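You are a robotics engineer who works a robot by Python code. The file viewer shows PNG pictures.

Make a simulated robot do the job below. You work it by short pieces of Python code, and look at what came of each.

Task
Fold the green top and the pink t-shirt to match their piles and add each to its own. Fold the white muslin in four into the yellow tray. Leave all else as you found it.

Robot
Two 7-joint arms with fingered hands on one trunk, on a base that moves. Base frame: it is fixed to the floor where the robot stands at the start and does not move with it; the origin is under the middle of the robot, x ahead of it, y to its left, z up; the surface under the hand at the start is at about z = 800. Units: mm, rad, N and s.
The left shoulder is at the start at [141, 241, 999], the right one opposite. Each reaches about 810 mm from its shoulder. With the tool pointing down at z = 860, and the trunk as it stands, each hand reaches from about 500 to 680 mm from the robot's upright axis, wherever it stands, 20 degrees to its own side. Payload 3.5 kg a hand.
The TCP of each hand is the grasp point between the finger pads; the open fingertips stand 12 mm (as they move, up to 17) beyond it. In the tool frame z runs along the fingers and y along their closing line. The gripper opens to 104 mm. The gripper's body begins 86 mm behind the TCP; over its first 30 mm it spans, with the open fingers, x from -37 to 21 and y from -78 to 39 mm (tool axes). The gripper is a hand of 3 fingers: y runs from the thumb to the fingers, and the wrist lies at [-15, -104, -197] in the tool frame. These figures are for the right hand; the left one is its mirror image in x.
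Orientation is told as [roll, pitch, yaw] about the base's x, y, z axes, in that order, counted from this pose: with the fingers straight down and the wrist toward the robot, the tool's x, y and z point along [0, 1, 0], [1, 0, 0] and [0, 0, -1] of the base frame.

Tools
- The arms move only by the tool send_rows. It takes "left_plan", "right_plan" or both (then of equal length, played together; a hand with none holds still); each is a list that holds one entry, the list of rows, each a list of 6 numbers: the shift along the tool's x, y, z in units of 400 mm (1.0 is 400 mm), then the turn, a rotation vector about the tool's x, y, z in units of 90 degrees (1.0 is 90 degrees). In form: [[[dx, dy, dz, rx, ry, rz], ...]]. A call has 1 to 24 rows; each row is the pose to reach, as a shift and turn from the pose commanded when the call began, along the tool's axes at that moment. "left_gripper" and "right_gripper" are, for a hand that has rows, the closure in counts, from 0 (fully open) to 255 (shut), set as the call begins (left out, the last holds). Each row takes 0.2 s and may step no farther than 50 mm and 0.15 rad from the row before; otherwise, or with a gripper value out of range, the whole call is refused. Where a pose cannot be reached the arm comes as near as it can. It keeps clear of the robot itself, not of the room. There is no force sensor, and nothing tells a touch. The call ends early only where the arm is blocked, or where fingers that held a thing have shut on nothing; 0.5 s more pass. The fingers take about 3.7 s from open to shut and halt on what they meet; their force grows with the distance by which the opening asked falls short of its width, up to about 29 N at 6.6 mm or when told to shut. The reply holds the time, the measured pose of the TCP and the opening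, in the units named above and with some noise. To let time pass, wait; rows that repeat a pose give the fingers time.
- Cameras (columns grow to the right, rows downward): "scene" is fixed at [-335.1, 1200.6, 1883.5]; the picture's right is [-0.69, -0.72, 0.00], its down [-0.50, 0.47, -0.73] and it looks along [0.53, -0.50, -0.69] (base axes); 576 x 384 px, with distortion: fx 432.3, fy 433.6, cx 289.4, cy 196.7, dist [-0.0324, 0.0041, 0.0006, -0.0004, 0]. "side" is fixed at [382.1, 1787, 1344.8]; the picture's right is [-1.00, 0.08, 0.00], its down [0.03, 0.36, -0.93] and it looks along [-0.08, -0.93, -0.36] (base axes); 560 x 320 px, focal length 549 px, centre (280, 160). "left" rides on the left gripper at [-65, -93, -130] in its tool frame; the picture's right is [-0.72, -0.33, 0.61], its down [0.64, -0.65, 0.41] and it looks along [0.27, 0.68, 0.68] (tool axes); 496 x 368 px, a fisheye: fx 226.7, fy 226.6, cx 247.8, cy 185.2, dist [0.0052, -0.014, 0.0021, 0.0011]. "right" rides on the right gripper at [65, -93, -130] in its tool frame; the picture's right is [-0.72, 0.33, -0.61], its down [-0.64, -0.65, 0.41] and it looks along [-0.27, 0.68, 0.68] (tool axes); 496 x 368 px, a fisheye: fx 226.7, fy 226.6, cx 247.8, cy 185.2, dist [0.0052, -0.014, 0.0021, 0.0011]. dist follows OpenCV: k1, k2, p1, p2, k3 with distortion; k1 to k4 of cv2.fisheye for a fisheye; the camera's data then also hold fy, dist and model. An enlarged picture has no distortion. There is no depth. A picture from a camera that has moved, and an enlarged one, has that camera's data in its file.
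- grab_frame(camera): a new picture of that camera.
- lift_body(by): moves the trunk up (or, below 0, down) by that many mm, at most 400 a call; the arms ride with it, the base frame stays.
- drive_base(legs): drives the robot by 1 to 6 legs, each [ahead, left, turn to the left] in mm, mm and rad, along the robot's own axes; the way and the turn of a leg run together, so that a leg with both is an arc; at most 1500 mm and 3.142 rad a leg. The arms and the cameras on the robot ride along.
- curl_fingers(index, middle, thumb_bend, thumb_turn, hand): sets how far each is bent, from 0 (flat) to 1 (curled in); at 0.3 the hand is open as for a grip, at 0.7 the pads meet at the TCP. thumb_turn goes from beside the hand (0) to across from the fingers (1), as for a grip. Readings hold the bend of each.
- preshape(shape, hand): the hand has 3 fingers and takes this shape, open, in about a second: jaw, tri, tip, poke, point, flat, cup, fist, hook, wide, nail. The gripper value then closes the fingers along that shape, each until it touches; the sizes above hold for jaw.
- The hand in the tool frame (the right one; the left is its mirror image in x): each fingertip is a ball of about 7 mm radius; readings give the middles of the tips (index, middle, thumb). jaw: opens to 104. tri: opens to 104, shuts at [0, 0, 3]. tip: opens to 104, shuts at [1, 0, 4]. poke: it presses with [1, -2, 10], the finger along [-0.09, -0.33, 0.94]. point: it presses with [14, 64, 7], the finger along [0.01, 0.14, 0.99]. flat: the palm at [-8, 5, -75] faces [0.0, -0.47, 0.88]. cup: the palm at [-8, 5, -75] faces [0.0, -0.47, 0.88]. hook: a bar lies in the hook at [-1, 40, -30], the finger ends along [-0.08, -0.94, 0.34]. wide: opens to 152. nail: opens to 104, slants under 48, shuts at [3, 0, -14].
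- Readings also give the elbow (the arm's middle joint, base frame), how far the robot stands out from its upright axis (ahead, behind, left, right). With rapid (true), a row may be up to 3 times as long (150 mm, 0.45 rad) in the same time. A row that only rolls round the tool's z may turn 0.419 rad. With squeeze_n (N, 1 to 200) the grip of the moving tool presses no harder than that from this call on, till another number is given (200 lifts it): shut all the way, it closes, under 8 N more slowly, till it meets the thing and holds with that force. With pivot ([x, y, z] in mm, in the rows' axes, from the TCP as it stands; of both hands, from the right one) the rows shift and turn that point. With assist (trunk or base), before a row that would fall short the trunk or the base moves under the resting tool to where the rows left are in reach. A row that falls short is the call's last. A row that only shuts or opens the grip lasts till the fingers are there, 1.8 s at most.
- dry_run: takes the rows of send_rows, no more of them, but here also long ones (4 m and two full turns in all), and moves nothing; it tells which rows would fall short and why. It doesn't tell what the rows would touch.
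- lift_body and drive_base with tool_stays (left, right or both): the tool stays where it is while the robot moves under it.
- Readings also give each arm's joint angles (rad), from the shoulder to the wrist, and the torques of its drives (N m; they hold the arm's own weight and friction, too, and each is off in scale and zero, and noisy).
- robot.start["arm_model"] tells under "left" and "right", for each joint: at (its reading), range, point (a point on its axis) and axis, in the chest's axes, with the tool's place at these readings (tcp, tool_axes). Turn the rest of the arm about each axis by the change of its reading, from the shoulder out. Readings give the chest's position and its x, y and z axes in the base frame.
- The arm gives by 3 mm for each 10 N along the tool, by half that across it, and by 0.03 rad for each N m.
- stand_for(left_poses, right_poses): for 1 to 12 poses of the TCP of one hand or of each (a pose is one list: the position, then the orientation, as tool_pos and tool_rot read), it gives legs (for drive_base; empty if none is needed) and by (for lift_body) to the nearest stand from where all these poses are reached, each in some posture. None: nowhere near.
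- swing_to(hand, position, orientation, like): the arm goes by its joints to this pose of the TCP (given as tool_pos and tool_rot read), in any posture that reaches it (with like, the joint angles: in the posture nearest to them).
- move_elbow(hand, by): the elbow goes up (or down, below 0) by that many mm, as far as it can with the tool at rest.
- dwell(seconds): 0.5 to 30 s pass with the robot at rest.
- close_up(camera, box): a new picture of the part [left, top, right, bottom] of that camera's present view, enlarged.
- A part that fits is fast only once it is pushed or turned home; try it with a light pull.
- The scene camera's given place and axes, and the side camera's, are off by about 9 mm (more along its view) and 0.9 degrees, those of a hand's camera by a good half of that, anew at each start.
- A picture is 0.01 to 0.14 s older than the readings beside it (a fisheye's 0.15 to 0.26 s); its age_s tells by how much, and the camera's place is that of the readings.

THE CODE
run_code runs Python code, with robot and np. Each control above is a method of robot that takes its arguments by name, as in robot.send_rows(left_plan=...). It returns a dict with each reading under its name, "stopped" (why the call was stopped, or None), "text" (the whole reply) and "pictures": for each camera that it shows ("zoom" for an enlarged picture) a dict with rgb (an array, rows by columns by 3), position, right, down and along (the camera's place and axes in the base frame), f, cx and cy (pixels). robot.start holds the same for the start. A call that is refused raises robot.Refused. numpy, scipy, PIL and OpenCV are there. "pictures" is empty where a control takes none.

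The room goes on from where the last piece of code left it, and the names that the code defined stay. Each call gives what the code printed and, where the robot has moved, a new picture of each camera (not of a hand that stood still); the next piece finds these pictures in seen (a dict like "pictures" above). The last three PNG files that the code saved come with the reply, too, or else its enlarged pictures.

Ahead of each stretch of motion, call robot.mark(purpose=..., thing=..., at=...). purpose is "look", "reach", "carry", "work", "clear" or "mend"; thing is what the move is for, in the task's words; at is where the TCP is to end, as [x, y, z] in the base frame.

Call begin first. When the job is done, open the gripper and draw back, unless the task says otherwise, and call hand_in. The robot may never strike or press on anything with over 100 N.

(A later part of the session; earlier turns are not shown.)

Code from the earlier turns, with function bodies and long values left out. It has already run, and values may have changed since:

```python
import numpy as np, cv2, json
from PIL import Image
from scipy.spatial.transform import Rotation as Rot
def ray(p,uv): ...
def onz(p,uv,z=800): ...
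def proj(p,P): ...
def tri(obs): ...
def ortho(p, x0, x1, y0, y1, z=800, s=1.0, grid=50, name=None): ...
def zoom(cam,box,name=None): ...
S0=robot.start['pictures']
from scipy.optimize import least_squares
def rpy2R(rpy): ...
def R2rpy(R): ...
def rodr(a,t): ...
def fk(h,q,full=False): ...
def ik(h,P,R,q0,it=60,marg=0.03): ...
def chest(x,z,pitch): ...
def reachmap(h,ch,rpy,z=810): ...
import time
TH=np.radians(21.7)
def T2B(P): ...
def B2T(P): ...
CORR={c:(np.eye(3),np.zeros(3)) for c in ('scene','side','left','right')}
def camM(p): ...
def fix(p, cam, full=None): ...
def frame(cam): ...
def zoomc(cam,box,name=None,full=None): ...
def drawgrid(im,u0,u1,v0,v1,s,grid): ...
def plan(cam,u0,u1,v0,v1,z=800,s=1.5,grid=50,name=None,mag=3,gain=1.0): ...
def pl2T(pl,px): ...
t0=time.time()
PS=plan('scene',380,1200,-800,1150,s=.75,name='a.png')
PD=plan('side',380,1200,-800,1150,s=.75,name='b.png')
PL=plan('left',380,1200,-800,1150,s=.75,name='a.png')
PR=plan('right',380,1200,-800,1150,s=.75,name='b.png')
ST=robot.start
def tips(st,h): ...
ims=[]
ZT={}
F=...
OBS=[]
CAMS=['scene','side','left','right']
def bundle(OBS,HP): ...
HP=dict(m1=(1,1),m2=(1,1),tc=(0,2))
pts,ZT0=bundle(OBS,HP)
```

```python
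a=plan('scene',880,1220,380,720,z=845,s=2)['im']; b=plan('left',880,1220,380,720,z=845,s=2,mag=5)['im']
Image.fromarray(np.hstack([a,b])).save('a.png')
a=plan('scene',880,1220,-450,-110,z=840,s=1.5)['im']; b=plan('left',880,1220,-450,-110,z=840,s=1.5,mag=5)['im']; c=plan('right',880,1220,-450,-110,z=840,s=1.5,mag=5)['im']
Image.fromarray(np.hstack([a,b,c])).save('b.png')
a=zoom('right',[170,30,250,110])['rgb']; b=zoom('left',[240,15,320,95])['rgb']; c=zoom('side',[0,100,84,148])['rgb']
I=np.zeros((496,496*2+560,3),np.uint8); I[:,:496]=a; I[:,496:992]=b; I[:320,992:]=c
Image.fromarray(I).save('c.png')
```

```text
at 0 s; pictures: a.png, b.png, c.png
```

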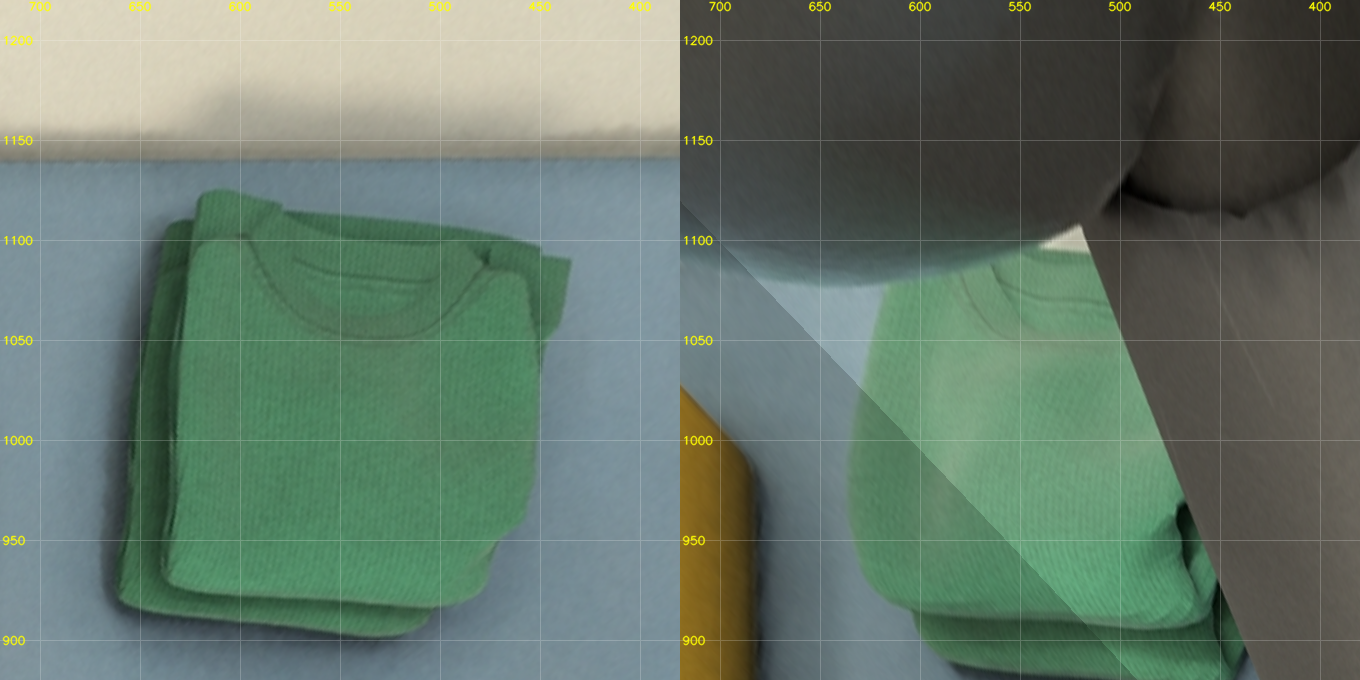

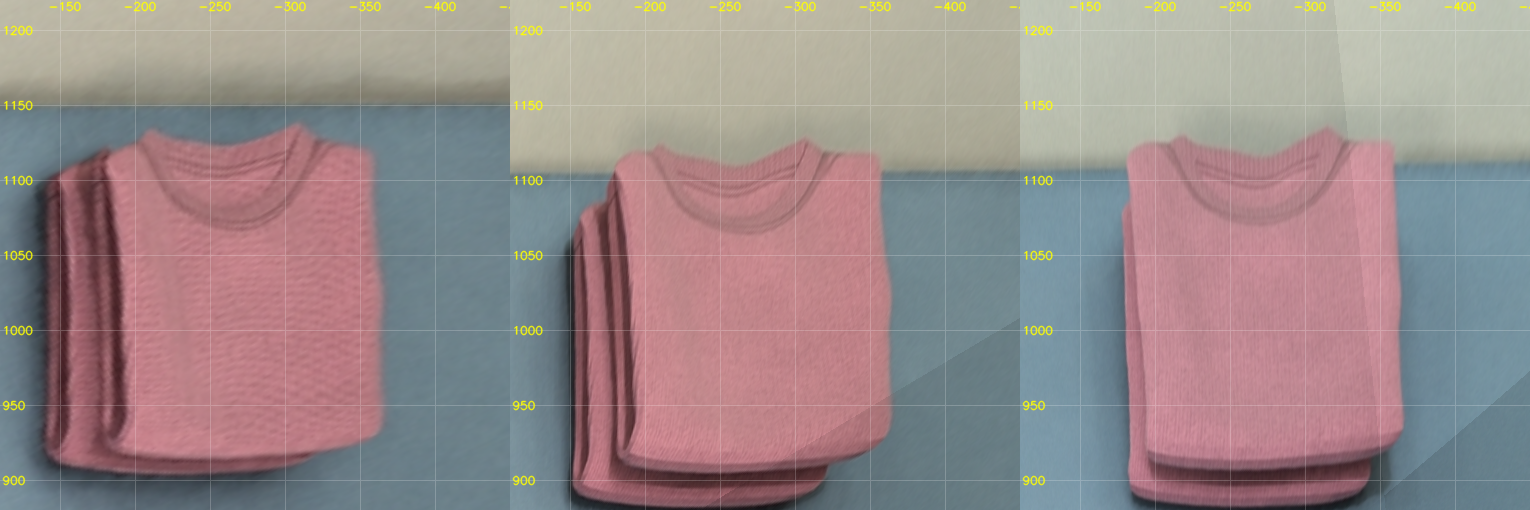

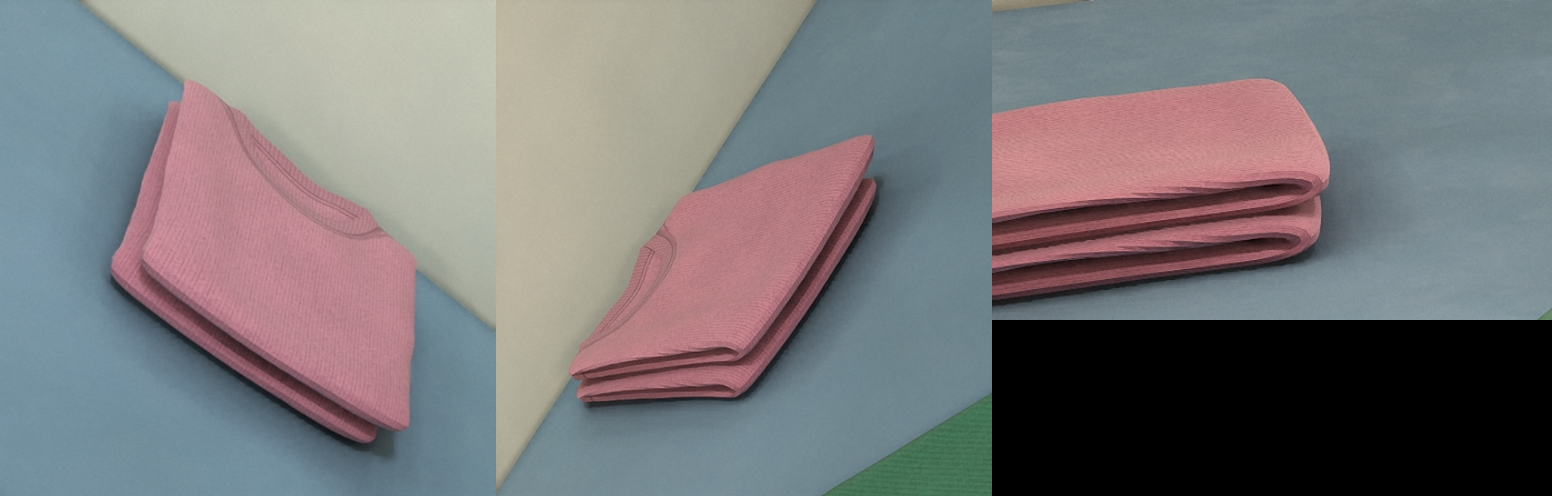

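```python
full=frame('side'); pf=fix(full,'side')
z=zoomc('side',[190,0,560,300],full=full)
def elev(p,y,x0,x1,z0,z1,s=1):
    H=int((z1-z0)*s); W=int((x1-x0)*s)
    Z,X=np.meshgrid(z1-(np.arange(H)+.5)/s,x1-(np.arange(W)+.5)/s,indexing='ij')
    uv=proj(p,np.stack([X.ravel(),np.full(X.size,float(y)),Z.ravel()],1)).astype(np.float32)
    im=cv2.remap(p['rgb'],uv[:,0].reshape(H,W),uv[:,1].reshape(H,W),cv2.INTER_CUBIC)
    return drawgrid(im,z0,z1,x0,x1,s,50)
Image.fromarray(np.hstack([elev(z,0,-250,450,300,1300,.8),elev(z,140,-250,450,300,1300,.8)])).save('a.png')
zoom('scene',[330,90,576,384],'b.png')
def pose_list(h,P,rpy): return list(map(float,P))+list(map(float,rpy))
print(robot.stand_for(left_poses=[pose_list('left',T2B([1100,620,860]),[0,0,TH])],right_poses=[pose_list('right',T2B([1100,460,860]),[0,0,TH])]))
print(robot.stand_for(left_poses=[pose_list('left',T2B([885,286,812]),[0,0,TH]),pose_list('left',T2B([500,286,812]),[0,0,TH])],right_poses=[pose_list('right',T2B([885,6,812]),[0,0,TH]),pose_list('right',T2B([500,6,812]),[0,0,TH])]))
```

```text
{'stopped': None, 'text': 'legs: None\nby: None', 'legs': None, 'by': None, 'pictures': {}}
{'stopped': None, 'text': 'legs: None\nby: None', 'legs': None, 'by': None, 'pictures': {}}
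at 0 s; pictures: scene, side, a.png, b.png
```

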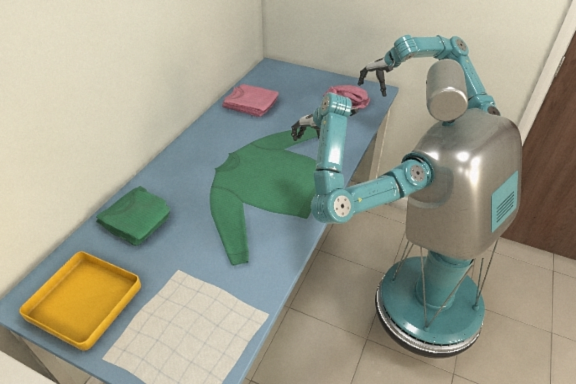

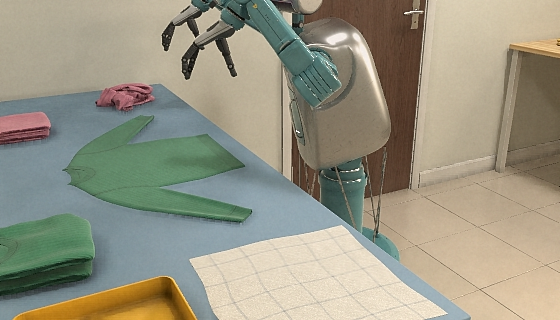

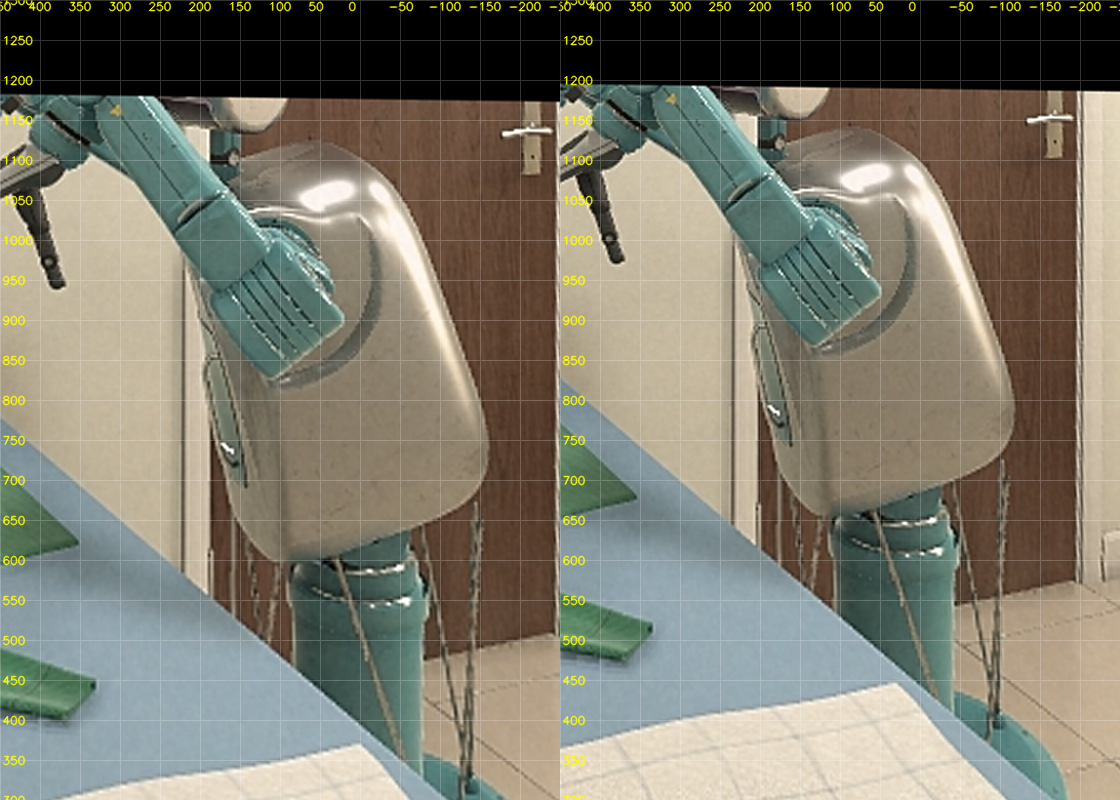

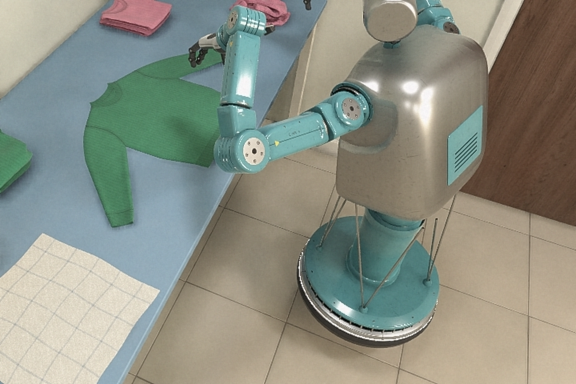

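```python
HANDS=('left','right')
LAST=dict(robot.start)
CMD={h:(np.array(LAST[h+'_tool_pos'],float),rpy2R(LAST[h+'_tool_rot'])) for h in HANDS}
def torows(h,poses):
    P0,Rr=CMD[h]
    return [[float(a) for a in np.r_[Rr.T@(np.array(P)-P0)/400,Rot.from_matrix(Rr.T@R).as_rotvec()/(np.pi/2)]] for P,R in poses]
def dry(**kw):
    return robot.dry_run(**{h+'_plan':[torows(h,kw[h])] for h in kw})
def RR(yaw=0,pitch=0,roll=0): return rpy2R(np.radians([roll,pitch,yaw]))
for P,R in [([700,-140,812],RR()),([750,-140,812],RR()),([800,-140,812],RR()),([400,-140,812],RR()),([330,-140,812],RR()),([330,-140,812],RR(90)),([850,-90,860],RR(0,-30)),([900,-90,860],RR(0,-50))]:
    r=dry(right=[(P,R)]); print(P,np.round(np.degrees(R2rpy(R))),r['text'].replace('\n',' | '))
print(r.keys())
```

```text
[700, -140, 812] [0. 0. 0.] every row is in reach | right fingertips at the last pose, as now bent (base frame): [[758.0, -134.0, 809.0], [759.0, -151.0, 808.0], [641.0, -140.0, 810.0]]
[750, -140, 812] [0. 0. 0.] every row is in reach | right fingertips at the last pose, as now bent (base frame): [[808.0, -134.0, 809.0], [809.0, -151.0, 808.0], [691.0, -140.0, 810.0]]
[800, -140, 812] [0. 0. 0.] every row is in reach | right fingertips at the last pose, as now bent (base frame): [[858.0, -134.0, 809.0], [859.0, -151.0, 808.0], [741.0, -140.0, 810.0]]
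[400, -140, 812] [0. 0. 0.] right hand would fall short: row 1 (row 1: joint 4 at its end (1 is at the shoulder); short by 78.0 mm and 0.0 rad; the last pose is in reach with the trunk moved by 150.0 mm; with assist the robot looks for a place from which the rows are in reach) | right fingertips at the last pose, as now bent (base frame): [[458.0, -134.0, 809.0], [459.0, -151.0, 808.0], [341.0, -140.0, 810.0]]
[330, -140, 812] [0. 0. 0.] right hand would fall short: row 1 (row 1: joint 4 at its end (1 is at the shoulder); short by 135.0 mm and 0.0 rad; the last pose is in reach with the trunk moved by 200.0 mm; with assist the robot looks for a place from which the rows are in reach) | right fingertips at the last pose, as now bent (base frame): [[388.0, -134.0, 809.0], [389.0, -151.0, 808.0], [271.0, -140.0, 810.0]]
[330, -140, 812] [ 0.  0. 90.] right hand would fall short: row 1 (row 1: joint 4 at its end (1 is at the shoulder); short by 100.0 mm and 0.524 rad; the last pose is in reach with the trunk moved by 100.0 mm; with assist the robot looks for a place from which the rows are in reach) | right fingertips at the last pose, as now bent (base frame): [[324.0, -82.0, 809.0], [341.0, -81.0, 808.0], [330.0, -199.0, 810.0]]
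[850, -90, 860] [  0. -30.   0.] every row is in reach | right fingertips at the last pose, as now bent (base frame): [[902.0, -84.0, 887.0], [903.0, -101.0, 886.0], [800.0, -90.0, 829.0]]
[900, -90, 860] [  0. -50.   0.] every row is in reach | right fingertips at the last pose, as now bent (base frame): [[940.0, -84.0, 903.0], [941.0, -101.0, 903.0], [864.0, -90.0, 814.0]]
dict_keys(['stopped', 'text', 'every row is in reach', 'right fingertips at the last pose, as now bent (base frame)', 'pictures'])
at 0 s; pictures: scene, side
```

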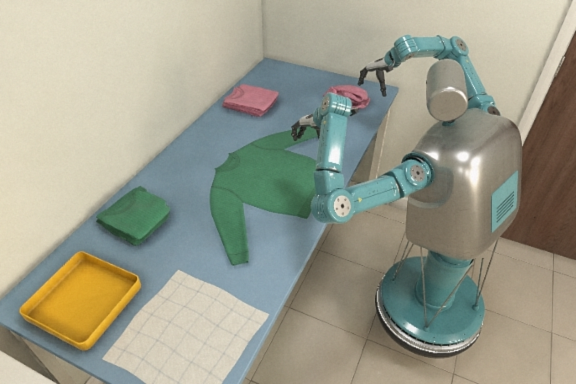

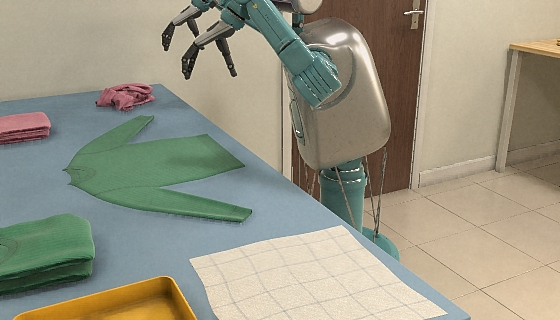

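```python
import re
def trunk_need(P,R):
    r=dry(right=[(P,R)]); t=r['text']
    if 'every row is in reach' in t: return 0
    m=re.search(r'trunk moved by (-?[\d.]+)',t)
    return float(m.group(1)) if m else ('P' if 'posture' in t else None)
t0=time.time()
for z in (1400,1500,1600):
    print(z,[(x,trunk_need([x,-240,z],RR(0,-90))) for x in (700,740,780,820,860)], time.time()-t0)
print([(x,trunk_need([x,-140,812],RR())) for x in (480,450,420,360,300,260,820,850,880)])
```

```text
1400 [(700, 0), (740, 0), (780, 0), (820, 0), (860, 'P')] 0.37725281715393066
1500 [(700, 0), (740, 0), (780, 50.0), (820, 150.0), (860, 150.0)] 1.0429739952087402
1600 [(700, 200.0), (740, 150.0), (780, 250.0), (820, 300.0), (860, 150.0)] 1.9320337772369385
[(480, 0), (450, 50.0), (420, 100.0), (360, 150.0), (300, 200.0), (260, 250.0), (820, 0), (850, -100.0), (880, 'P')]
at 0 s; pictures: scene, side
```

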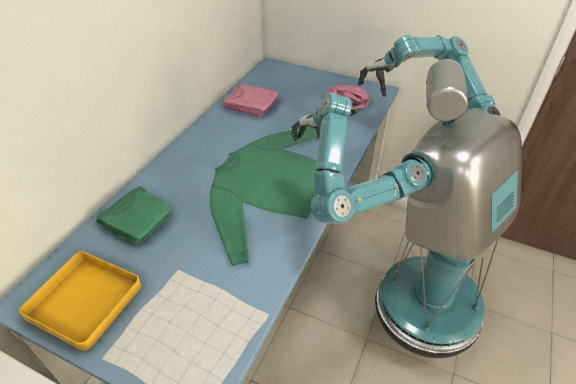

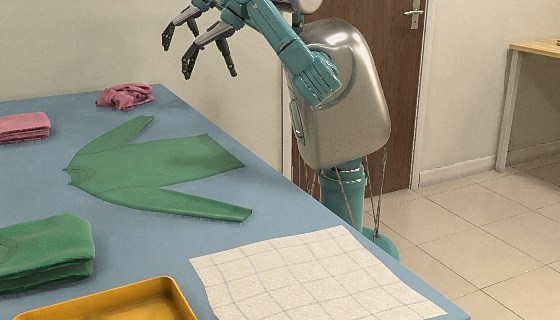

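```python
ch1=chest(122,1206,.346)
for yaw in (0,45,90):
    print('right yaw',yaw); reachmap('right',ch1,[0,0,np.radians(yaw)])
```

```text
right yaw 0
     400 200 0   -200-400
900 ...........|.........
850 ...........|.........
800 ...........|.........
750 ...........|########.
700 .........##|#########
650 ........###|#########
600 .......####|#########
550 .......####|#########
500 .......####|#########
450 .......####|#########
400 .......####|#########
350 .......####|##....###
300 .......####|#......##
250 ..........#|#......##
right yaw 45
     400 200 0   -200-400
900 ...........|.........
850 ...........|.........
800 ...........|.........
750 ...........|.###.....
700 .........##|#######..
650 .......####|#########
600 ......#####|#########
550 ......#####|#########
500 ......#####|#########
450 .....######|#########
400 .....######|#########
350 .....######|##.######
300 .....######|.....####
250 .....######|.....####
right yaw 90
     400 200 0   -200-400
900 ...........|.........
850 ...........|.........
800 ...........|.........
750 ...........|.........
700 ...........|.........
650 ..........#|######...
600 ........###|########.
550 ......#####|#########
500 ......#####|#########
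450 .....######|#########
400 .....######|#########
350 .....######|#########
300 .....######|#########
250 .....######|#...#####
at 0 s; pictures: none, as the robot has not moved
```

```python
def upd(r,sync=True):
    global LAST
    LAST={**LAST,**{k:v for k,v in r.items() if k not in('pictures',)}}
    if sync:
        for h in HANDS:
            if h+'_tool_pos' in r: CMD[h]=(np.array(r[h+'_tool_pos'],float),rpy2R(r[h+'_tool_rot']))
    return r
def base_T():
    x,y,hd=LAST['robot x, y, heading']; return np.r_[B2T([x,y,0])[:2],np.degrees(hd-TH)]
def drive_to(u,v,dh=0,via=(),**kw):
    x,y,hd=LAST['robot x, y, heading']; legs=[]
    for (a,b,c) in list(via)+[(u,v,dh)]:
        G=T2B([a,b,0]); H=TH+np.radians(c); d=G[:2]-np.array([x,y]); t=H-hd
        loc=np.array([np.cos(hd)*d[0]+np.sin(hd)*d[1],-np.sin(hd)*d[0]+np.cos(hd)*d[1]])
        if abs(t)>1e-4:   # the leg is an arc
            A=np.array([[np.sin(t),-(1-np.cos(t))],[1-np.cos(t),np.sin(t)]])/t; loc=np.linalg.solve(A,loc)
        legs.append([float(loc[0]),float(loc[1]),float(t)]); x,y,hd=G[0],G[1],H
    r=upd(robot.drive_base(legs=legs,**kw)); print('base',np.round(base_T(),1),'stopped',r['stopped']); return r
def mark(p,thing,at): robot.mark(purpose=p,thing=thing,at=[float(a) for a in T2B(at)])
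mark('reach','green top',[880,146,812])
r=upd(robot.lift_body(by=180)); print(r['text'])
r=drive_to(160,146,0); print(r['text'])
```

```text
t: 3.2
left_tool_pos: [437.5, 371.4, 1209.6]
left_tool_rot: [-0.002, 0.002, 0.0]
left_finger_gap: 103.7
left_shape: jaw
left_bend: [0.3, 0.3, 0.3, 0.97]
left_fingertips: [[-6.4, 58.9, 2.6], [10.9, 59.8, 4.0], [-0.1, -58.2, 2.0]]
left_joint angles: [1.689, 1.22, -0.693, 1.948, 1.454, -1.868, 0.614]
left_joint torques: [7.1, -0.48, 4.78, -1.3, -0.15, 0.47, -0.01]
left_elbow: [193.0, 517.0, 1203.0]
right_tool_pos: [539.5, -75.0, 1201.9]
right_tool_rot: [-0.002, 0.0, 0.002]
right_finger_gap: 103.7
right_shape: jaw
right_bend: [0.3, 0.3, 0.3, 0.97]
right_fingertips: [[6.1, 57.5, 3.1], [-11.3, 59.1, 5.2], [-0.2, -59.0, 2.1]]
right_joint angles: [1.874, 0.318, -1.045, 1.583, 1.089, -1.901, 1.058]
right_joint torques: [15.79, 0.3, 4.04, -0.44, -0.52, 0.25, 0.01]
right_elbow: [360.0, -311.0, 1245.0]
trunk travel left (down, up): [-280.0, 474.0]
robot x, y, heading: [-0.7, -0.8, 0.005]
stands out: [620.0, 240.0, 590.0, 380.0]
chest position: [51.5, -0.0, 1186.8]
chest axes: [[0.9897, 0.0, -0.1431], [0.0, 1.0, 0.0], [0.1431, 0.0, 0.9897]]
base [162.1 144.3  -0. ] stopped None
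t: 5.2
left_tool_pos: [365.4, 701.2, 1209.6]
left_tool_rot: [-0.002, 0.002, 0.38]
left_finger_gap: 103.7
left_shape: jaw
left_bend: [0.3, 0.3, 0.3, 0.97]
left_fingertips: [[-6.4, 58.9, 2.6], [10.9, 59.8, 4.0], [-0.1, -58.2, 2.0]]
left_joint angles: [1.691, 1.22, -0.695, 1.948, 1.456, -1.869, 0.616]
left_joint torques: [7.19, -0.39, 4.83, -1.03, -0.17, 0.52, -0.04]
left_elbow: [84.0, 745.0, 1203.0]
right_tool_pos: [625.0, 324.8, 1202.0]
right_tool_rot: [-0.002, 0.0, 0.382]
right_finger_gap: 103.7
right_shape: jaw
right_bend: [0.3, 0.3, 0.3, 0.97]
right_fingertips: [[6.1, 57.5, 3.1], [-11.3, 59.1, 5.2], [-0.2, -59.0, 2.1]]
right_joint angles: [1.876, 0.318, -1.045, 1.587, 1.089, -1.901, 1.061]
right_joint torques: [15.81, 0.53, 4.63, -0.86, -0.51, 0.22, -0.06]
right_elbow: [546.0, 38.0, 1246.0]
trunk travel left (down, up): [-281.0, 473.0]
robot x, y, heading: [97.3, 194.0, 0.378]
stands out: [620.0, 240.0, 590.0, 380.0]
chest position: [144.9, 213.2, 1186.9]
chest axes: [[0.9191, 0.3669, -0.1434], [-0.3708, 0.9287, -0.0006], [0.133, 0.0538, 0.9897]]
at 5 s; pictures: scene, right, left, side
```

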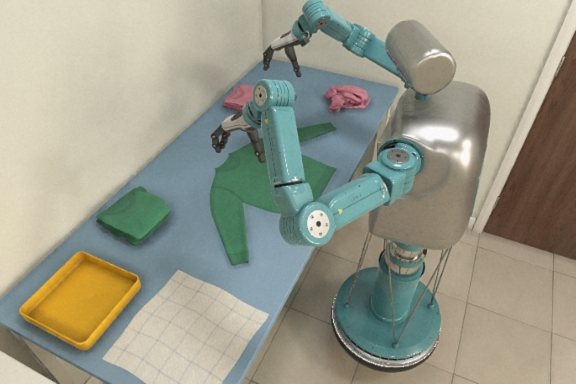

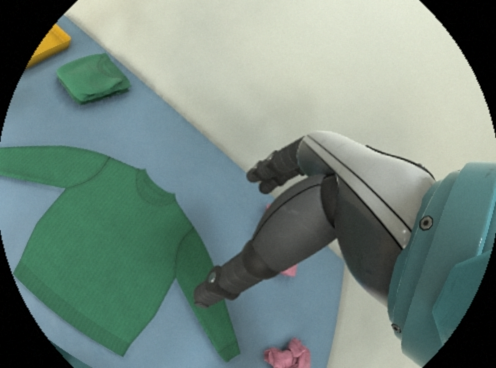

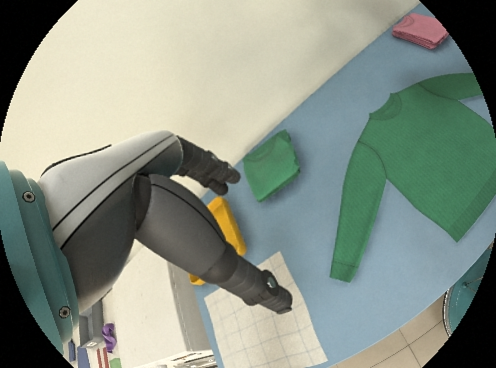

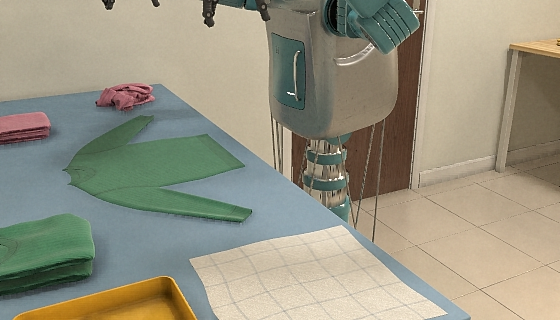

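```python
PR2=plan('right',420,1200,-400,1050,z=804,s=.9,name='a.png')
PL2=plan('left',420,1200,-400,1050,z=804,s=.9,name='b.png')
def TP(u,v,z,yaw=0,pitch=0,roll=0):
    return T2B([u,v,z]), Rot.from_euler('z',TH).as_matrix()@RR(yaw,pitch,roll)
for u in (875,900,520,490):
    print(u,dry(left=[TP(u,280,812)],right=[TP(u,12,812)])['text'].split('\n')[:2])
```

```text
875 ['every row is in reach', 'left fingertips at the last pose, as now bent (base frame): [[766.0, 599.0, 809.0], [760.0, 615.0, 808.0], [655.0, 561.0, 810.0]]']
900 ['left hand would fall short: row 1 (row 1: the arm is stretched; short by 16.0 mm and 0.0 rad; the last pose is in reach with the trunk moved by -100.0 mm; with assist the robot looks for a place from which the rows are in reach)', 'right hand would fall short: row 1 (row 1: the arm is stretched; short by 19.0 mm and 0.0 rad; the last pose is in reach with the trunk moved by -100.0 mm; with assist the robot looks for a place from which the rows are in reach)']
520 ['left hand would fall short: row 1 (row 1: joint 4 at its end (1 is at the shoulder); short by 259.0 mm and 0.0 rad; another posture of the arm reaches the last pose; with assist the robot looks for a place from which the rows are in reach)', 'left fingertips at the last pose, as now bent (base frame): [[436.0, 468.0, 809.0], [430.0, 484.0, 808.0], [325.0, 430.0, 810.0]]']
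490 ['left hand would fall short: row 1 (row 1: joint 4 at its end (1 is at the shoulder); short by 286.0 mm and 0.0 rad; another posture of the arm reaches the last pose; with assist the robot looks for a place from which the rows are in reach)', 'left fingertips at the last pose, as now bent (base frame): [[408.0, 457.0, 809.0], [403.0, 473.0, 808.0], [297.0, 419.0, 810.0]]']
at 5 s; pictures: scene, side, a.png, b.png
```

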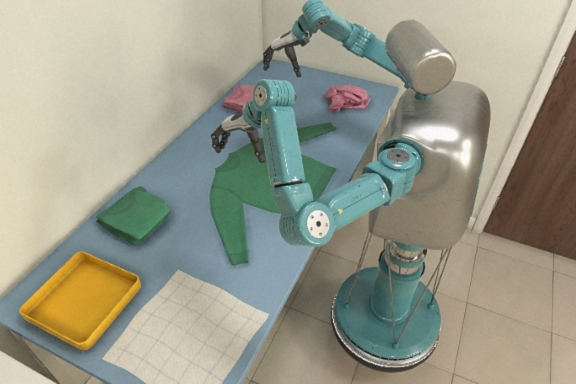

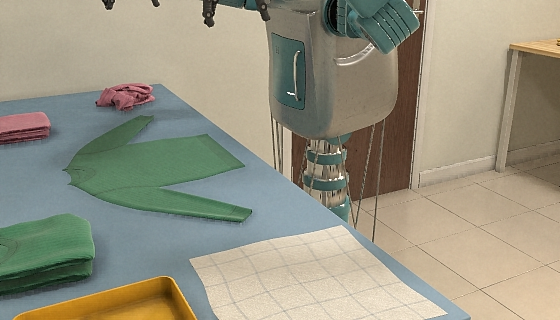

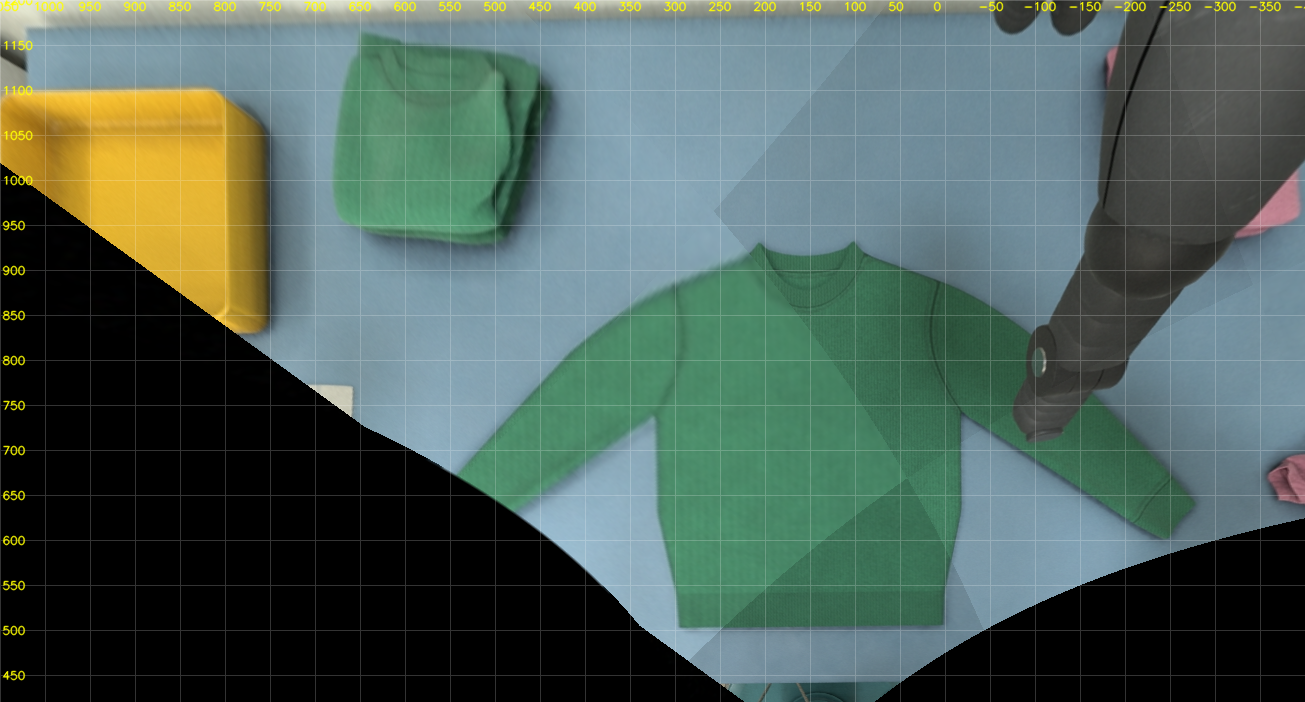

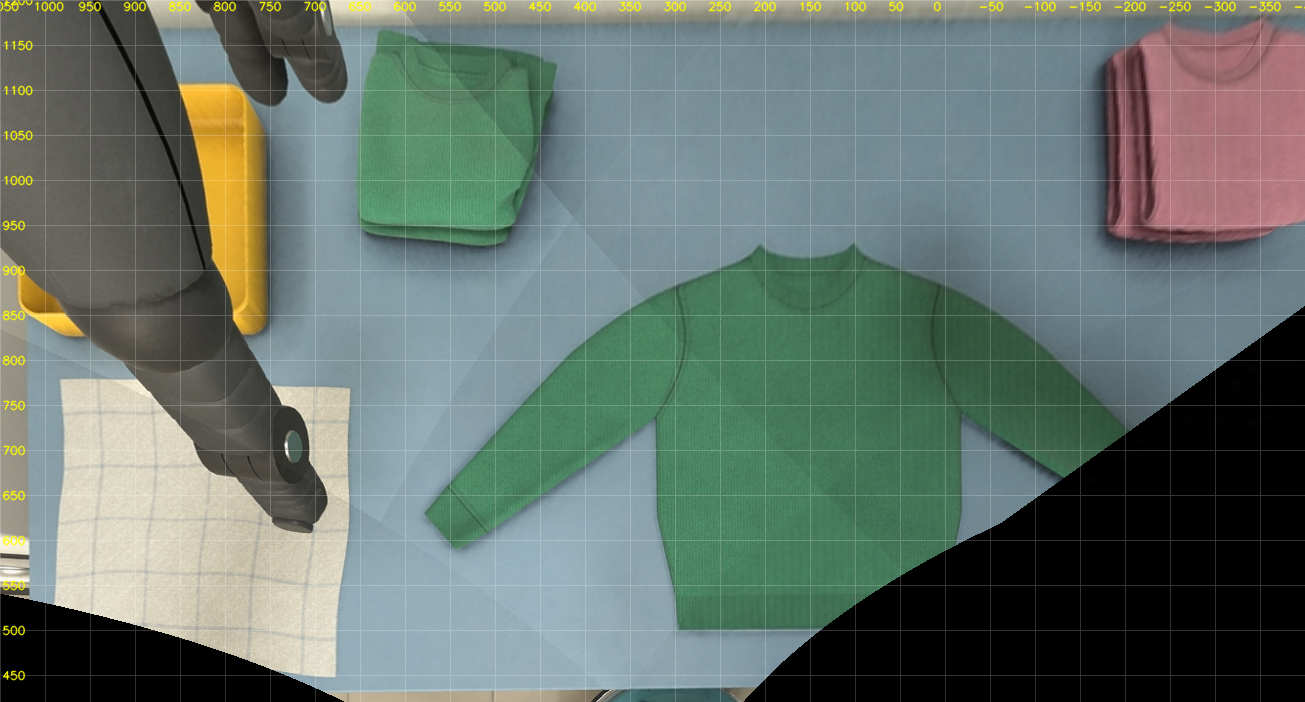

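```python
from scipy.interpolate import PchipInterpolator, CubicHermiteSpline
RT=Rot.from_euler('z',TH).as_matrix()
def state6(P,R):
    rpy=np.degrees(R2rpy(RT.T@R)); return np.r_[B2T(P),rpy[2],rpy[1],rpy[0]]
def cur(h): return state6(*CMD[h])
def meas(h): return state6(np.array(LAST[h+'_tool_pos']),rpy2R(LAST[h+'_tool_rot']))
def curve(h,ways,ts,n,start=None):
    W=[cur(h) if start is None else np.array(start,float)]
    for w in ways:
        w=list(w); W.append(np.array(w+list(W[-1][len(w):]),float))
    W=np.array(W); t=np.r_[0,ts].astype(float)
    d=PchipInterpolator(t,W).derivative()(t) if len(t)>2 else np.zeros_like(W)
    d[0]=0; d[-1]=0
    S=CubicHermiteSpline(t,W,d)(np.arange(1,n+1)/n*t[-1])
    return [TP(*s) for s in S]
def steps_ok(h,poses,ds=48,da=.145):
    pp=[CMD[h]]+poses
    return all(np.linalg.norm(a[0]-b[0])<=ds and Rot.from_matrix(a[1].T@b[1]).magnitude()<=da for a,b in zip(pp,pp[1:]))
def build(ts,left=None,right=None):
    ws={h:w for h,w in(('left',left),('right',right)) if w is not None}
    n=int(np.ceil(ts[-1]))
    while True:
        pl={h:curve(h,w,ts,n) for h,w in ws.items()}
        if all(steps_ok(h,p) for h,p in pl.items()): return pl
        n+=1
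def check(ts,left=None,right=None,verbose=True):
    pl=build(ts,left,right); n=len(next(iter(pl.values())))
    idx=np.unique(np.round(np.linspace(0,n-1,min(n,24))).astype(int))
    r=dry(**{h:[p[i] for i in idx] for h,p in pl.items()})
    ok='every row is in reach' in r['text']
    if verbose: print('rows',n,'OK' if ok else [l for l in r['text'].split('\n') if 'fingertips' not in l])
    return ok
def cnt(mm): return int(np.clip(round(255*(1-mm/104)),0,255))
def show(hs=HANDS):
    for h in hs:
        print(h,'at',np.round(meas(h),1).tolist(),'err',np.round(meas(h)-cur(h),1)[:3].tolist(),'gap',LAST[h+'_finger_gap'],'tips',LAST[h+'_fingertips'],'elbow',np.round(B2T(LAST[h+'_elbow'])).tolist())
def go(ts,left=None,right=None,gl=None,gr=None,force=False,quiet=False,**kw):
    if not force and not check(ts,left,right,False):
        check(ts,left,right); raise RuntimeError('out of reach, not moved')
    pl=build(ts,left,right); n=len(next(iter(pl.values()))); k=int(np.ceil(n/24)); b=np.round(np.linspace(0,n,k+1)).astype(int)
    for i,j in zip(b,b[1:]):
        a={h+'_plan':[torows(h,p[i:j])] for h,p in pl.items()}
        if gl is not None and i==0: a['left_gripper']=cnt(gl)
        if gr is not None and i==0: a['right_gripper']=cnt(gr)
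        r=robot.send_rows(**a,**kw); upd(r,sync=False)
        for h,p in pl.items(): CMD[h]=p[j-1]
        if r['stopped']:
            print('STOPPED',r['stopped']); upd(r); show(pl.keys()); raise RuntimeError('stopped')
    if not quiet: show(pl.keys())
    return r
mark('reach','green top',[872,152,815])
r=go([12,16],left=[[850,290,900,0,0,0],[871,282,838]],right=[[850,18,900,0,0,0],[873,22,838]],gl=44,gr=44)
print(r['text'])
```

```text
left at [870.7, 281.4, 838.9, 0.0, 0.1, -0.1] err [-0.3, -0.6, 0.9] gap 43.2 tips [[-5.9, 29.4, 4.2], [11.1, 29.2, 3.6], [-0.2, -29.2, 3.0]] elbow [513.0, 410.0, 1073.0]
right at [873.1, 22.2, 838.1, 0.2, 0.0, -0.1] err [0.1, 0.2, 0.1] gap 43.9 tips [[6.3, 29.1, 4.6], [-10.9, 29.4, 3.4], [0.1, -30.0, 2.9]] elbow [521.0, -111.0, 1089.0]
t: 9.4
left_tool_pos: [704.9, 583.4, 838.9]
left_tool_rot: [-0.002, 0.002, 0.379]
left_finger_gap: 43.2
left_shape: jaw
left_bend: [0.53, 0.53, 0.53, 1.0]
left_fingertips: [[-5.9, 29.4, 4.2], [11.1, 29.2, 3.6], [-0.2, -29.2, 3.0]]
left_joint angles: [1.299, 0.171, -1.155, 0.75, 0.679, -0.942, 0.649]
left_joint torques: [14.8, -0.16, 3.92, 4.04, -0.18, 0.5, 0.01]
left_elbow: [325.0, 571.0, 1073.0]
right_tool_pos: [803.0, 343.4, 838.1]
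right_tool_rot: [-0.002, 0.0, 0.382]
right_finger_gap: 43.9
right_shape: jaw
right_bend: [0.53, 0.53, 0.52, 1.0]
right_fingertips: [[6.3, 29.1, 4.6], [-10.9, 29.4, 3.4], [0.1, -30.0, 2.9]]
right_joint angles: [1.375, 0.143, -1.367, 0.693, 0.824, -0.88, 0.719]
right_joint torques: [18.74, 1.16, 2.69, 1.45, -0.36, 0.37, -0.01]
right_elbow: [525.0, 89.0, 1089.0]
left joints allow a turn about the tool's z of: [0.524, -0.524]
right joints allow a turn about the tool's z of: [0.524, -0.349]
trunk travel left (down, up): [-281.0, 473.0]
robot x, y, heading: [97.5, 194.5, 0.378]
stands out: [780.0, 240.0, 340.0, 330.0]
chest position: [144.9, 212.9, 1187.3]
chest axes: [[0.9191, 0.3672, -0.1428], [-0.371, 0.9286, 0.0], [0.1326, 0.0529, 0.9898]]
at 9 s; pictures: scene, right, left, side
```

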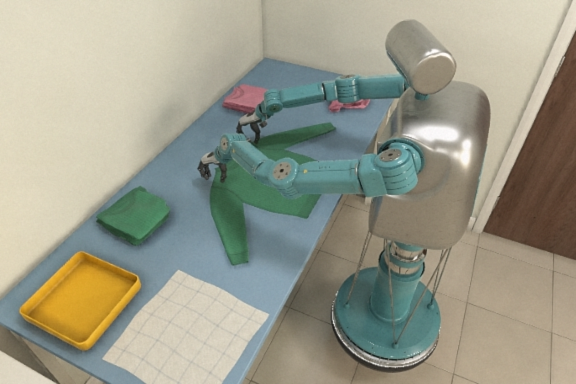

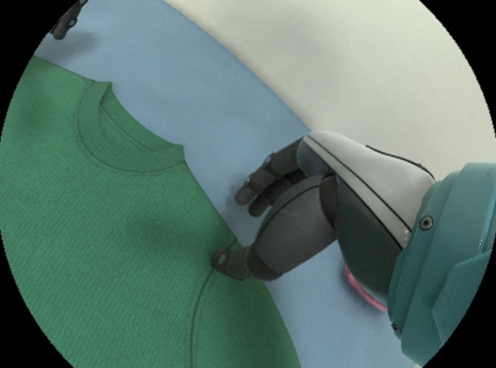

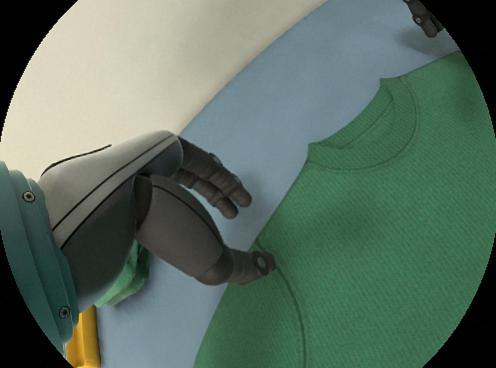

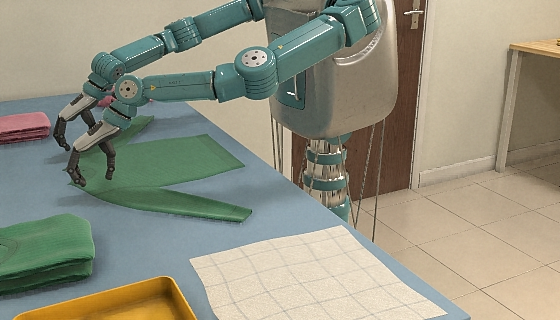

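```python
def marks(pl,hs=HANDS,name=None):
    im=pl['im'].copy()
    for h in hs:
        for p in B2T(tips(LAST,h)):
            cv2.circle(im,(int((pl['v1']-p[1])*pl['s']),int((pl['u1']-p[0])*pl['s'])),int(7*pl['s']),(255,0,0),1)
    if name: Image.fromarray(im).save(name)
    return im
a=plan('left',780,960,-40,340,z=805,s=2,grid=20,mag=2); b=plan('right',780,960,-40,340,z=805,s=2,grid=20,mag=2)
Image.fromarray(np.vstack([marks(a),marks(b)])).save('a.png')
tq0={h:np.array(LAST[h+'_joint torques']) for h in HANDS}
r=go([5],left=[[871,282,811]],right=[[873,22,811]])
for h in HANDS: print(h,np.array(LAST[h+'_joint torques'])-tq0[h],LAST[h+'_bend'])
zoom('side',[45,135,129,200],'b.png')
a=zoom('left',[190,170,310,290])['rgb']; b=zoom('right',[186,170,306,290])['rgb']; Image.fromarray(np.hstack([a,b])).save('c.png')
```

```text
left at [870.8, 281.7, 812.5, 0.0, 0.1, -0.1] err [-0.2, -0.3, 1.5] gap 43.5 tips [[-5.9, 29.4, 4.2], [11.1, 29.2, 3.6], [-0.2, -29.9, 3.2]] elbow [512.0, 396.0, 1066.0]
right at [873.2, 21.8, 813.0, 0.2, 0.0, 0.0] err [0.2, -0.2, 2.0] gap 44.2 tips [[6.3, 29.1, 4.6], [-10.9, 29.4, 3.4], [0.1, -30.0, 2.9]] elbow [518.0, -94.0, 1080.0]
left [-1.64 -0.2  -0.65 -0.36  0.15 -0.19 -0.02] [0.53, 0.53, 0.53, 1.0]
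right [-2.74 -0.31 -0.85 -0.4   0.28 -0.18 -0.04] [0.53, 0.53, 0.52, 1.0]
at 11 s; pictures: scene, right, left, side, a.png, b.png, c.png
```

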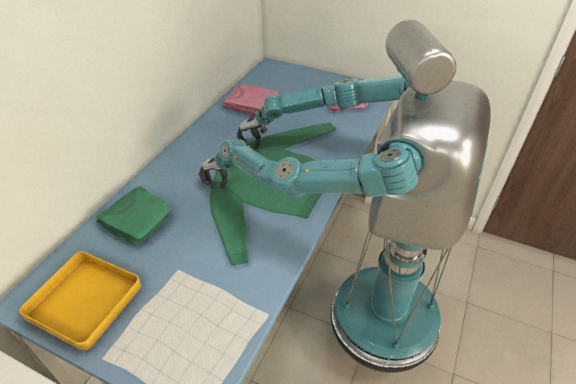

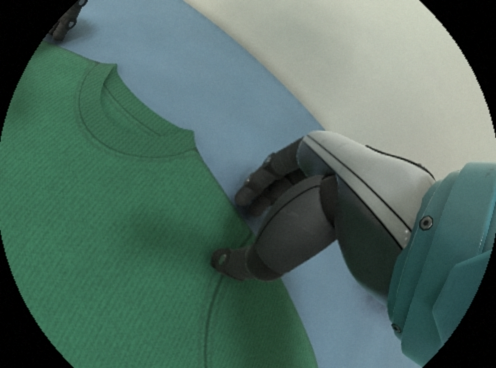

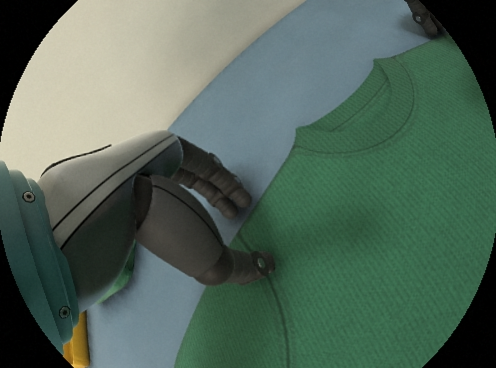

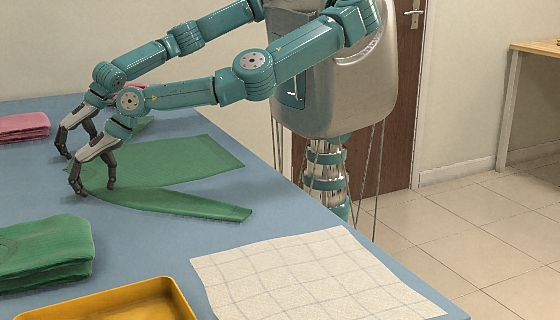

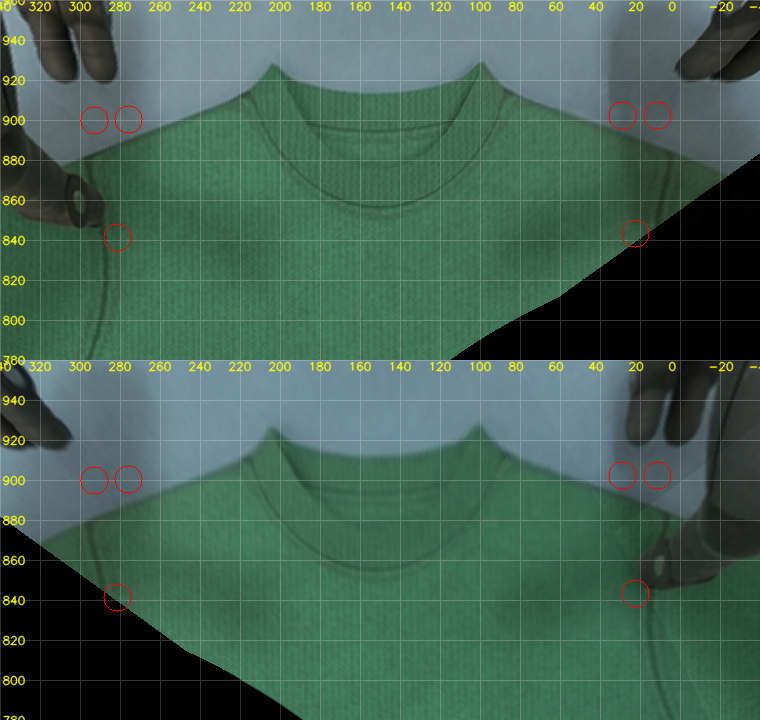

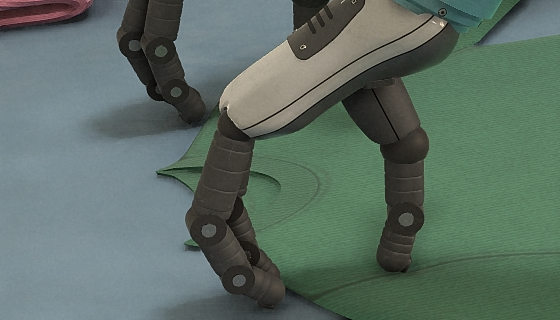

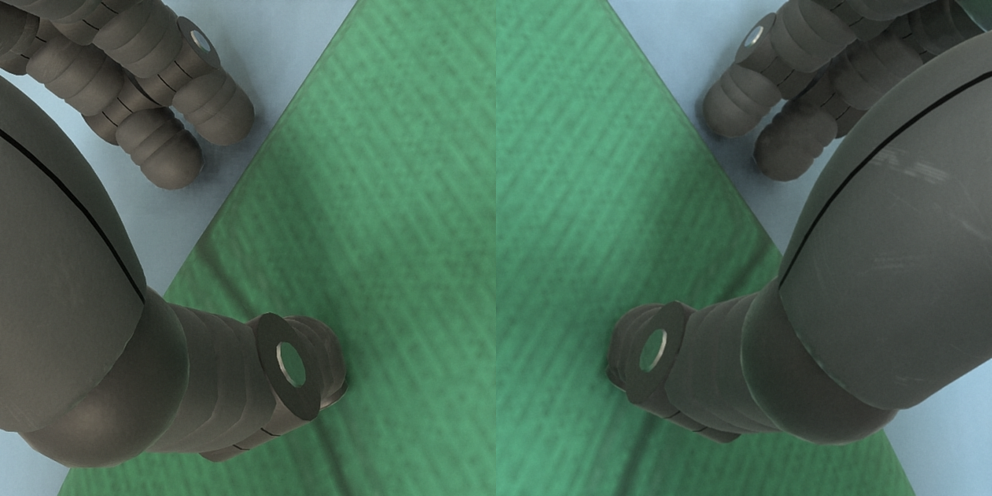

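```python
def grip(gl=None,gr=None,n=1,**kw):
    a={}
    if gl is not None: a.update(left_plan=[[[0.]*6]*n],left_gripper=cnt(gl))
    if gr is not None: a.update(right_plan=[[[0.]*6]*n],right_gripper=cnt(gr))
    r=upd(robot.send_rows(**a,**kw),sync=False); print('t',r['t'],'stopped',r['stopped']); show([h for h,g in(('left',gl),('right',gr)) if g is not None]); return r
def tipviews(name='c.png'):
    a=zoom('left',[180,160,320,300])['rgb']; b=zoom('right',[176,160,316,300])['rgb']; Image.fromarray(np.hstack([a,b])).save(name)
r=grip(0,0)
zoom('side',[45,135,129,200],'b.png'); tipviews()
```

```text
t 13.7 stopped None
left at [870.7, 281.3, 814.1, 0.0, 0.0, -0.1] err [-0.3, -0.7, 3.1] gap 0.0 tips [[-6.1, 1.3, 3.5], [11.0, 0.9, 4.3], [1.0, -9.5, 4.0]] elbow [512.0, 397.0, 1066.0]
right at [872.9, 22.3, 813.9, 0.2, -0.1, -0.0] err [-0.1, 0.3, 2.9] gap 0.0 tips [[6.8, 1.7, 3.2], [-10.0, 0.7, 4.1], [-0.1, -9.9, 4.3]] elbow [518.0, -95.0, 1080.0]
at 14 s; pictures: scene, right, left, side, b.png, c.png
```

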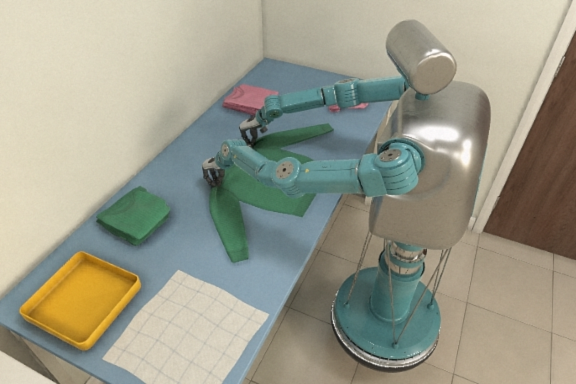

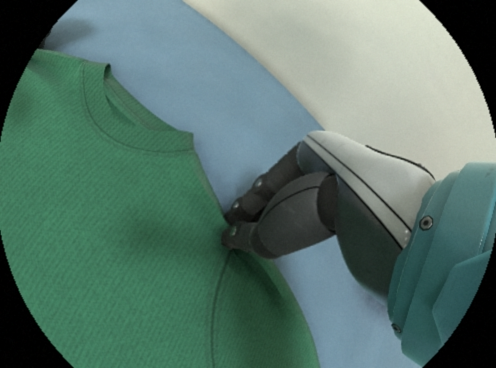

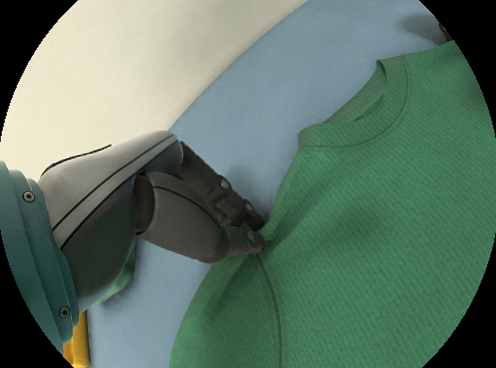

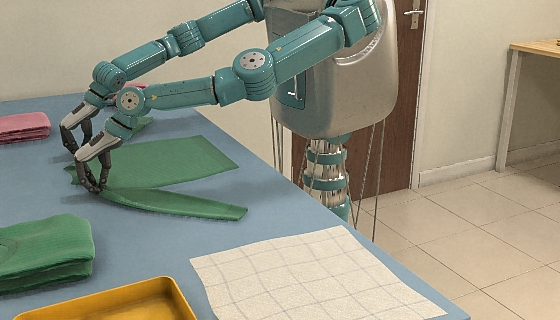

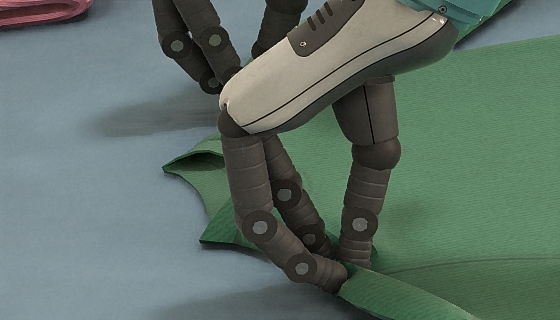

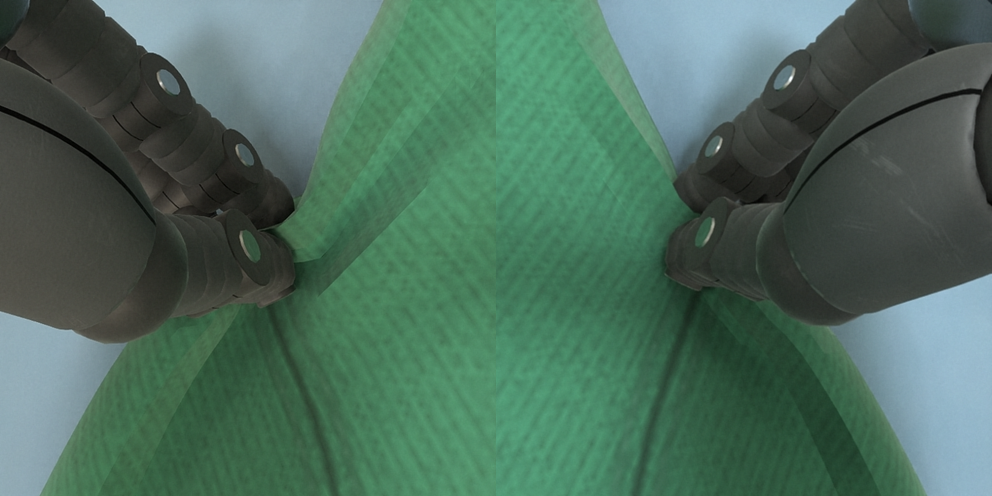

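```python
mark('work','green top',[880,152,1240])
r=go([6],left=[[865,282,890]],right=[[867,22,890]])
zoom('side',[35,100,203,230],'b.png'); tipviews()
```

```text
left at [865.7, 281.6, 890.5, 0.1, 0.1, -0.1] err [0.7, -0.4, 0.5] gap 0.0 tips [[-7.0, 1.0, 3.4], [11.4, -1.1, 4.4], [1.2, -11.4, 4.1]] elbow [517.0, 434.0, 1091.0]
right at [866.5, 21.4, 889.4, 0.2, 0.0, -0.1] err [-0.5, -0.6, -0.6] gap 0.0 tips [[5.6, 1.8, 4.1], [-10.0, 0.7, 4.1], [-0.5, -8.9, 4.2]] elbow [524.0, -140.0, 1110.0]
at 17 s; pictures: scene, right, left, side, b.png, c.png
```

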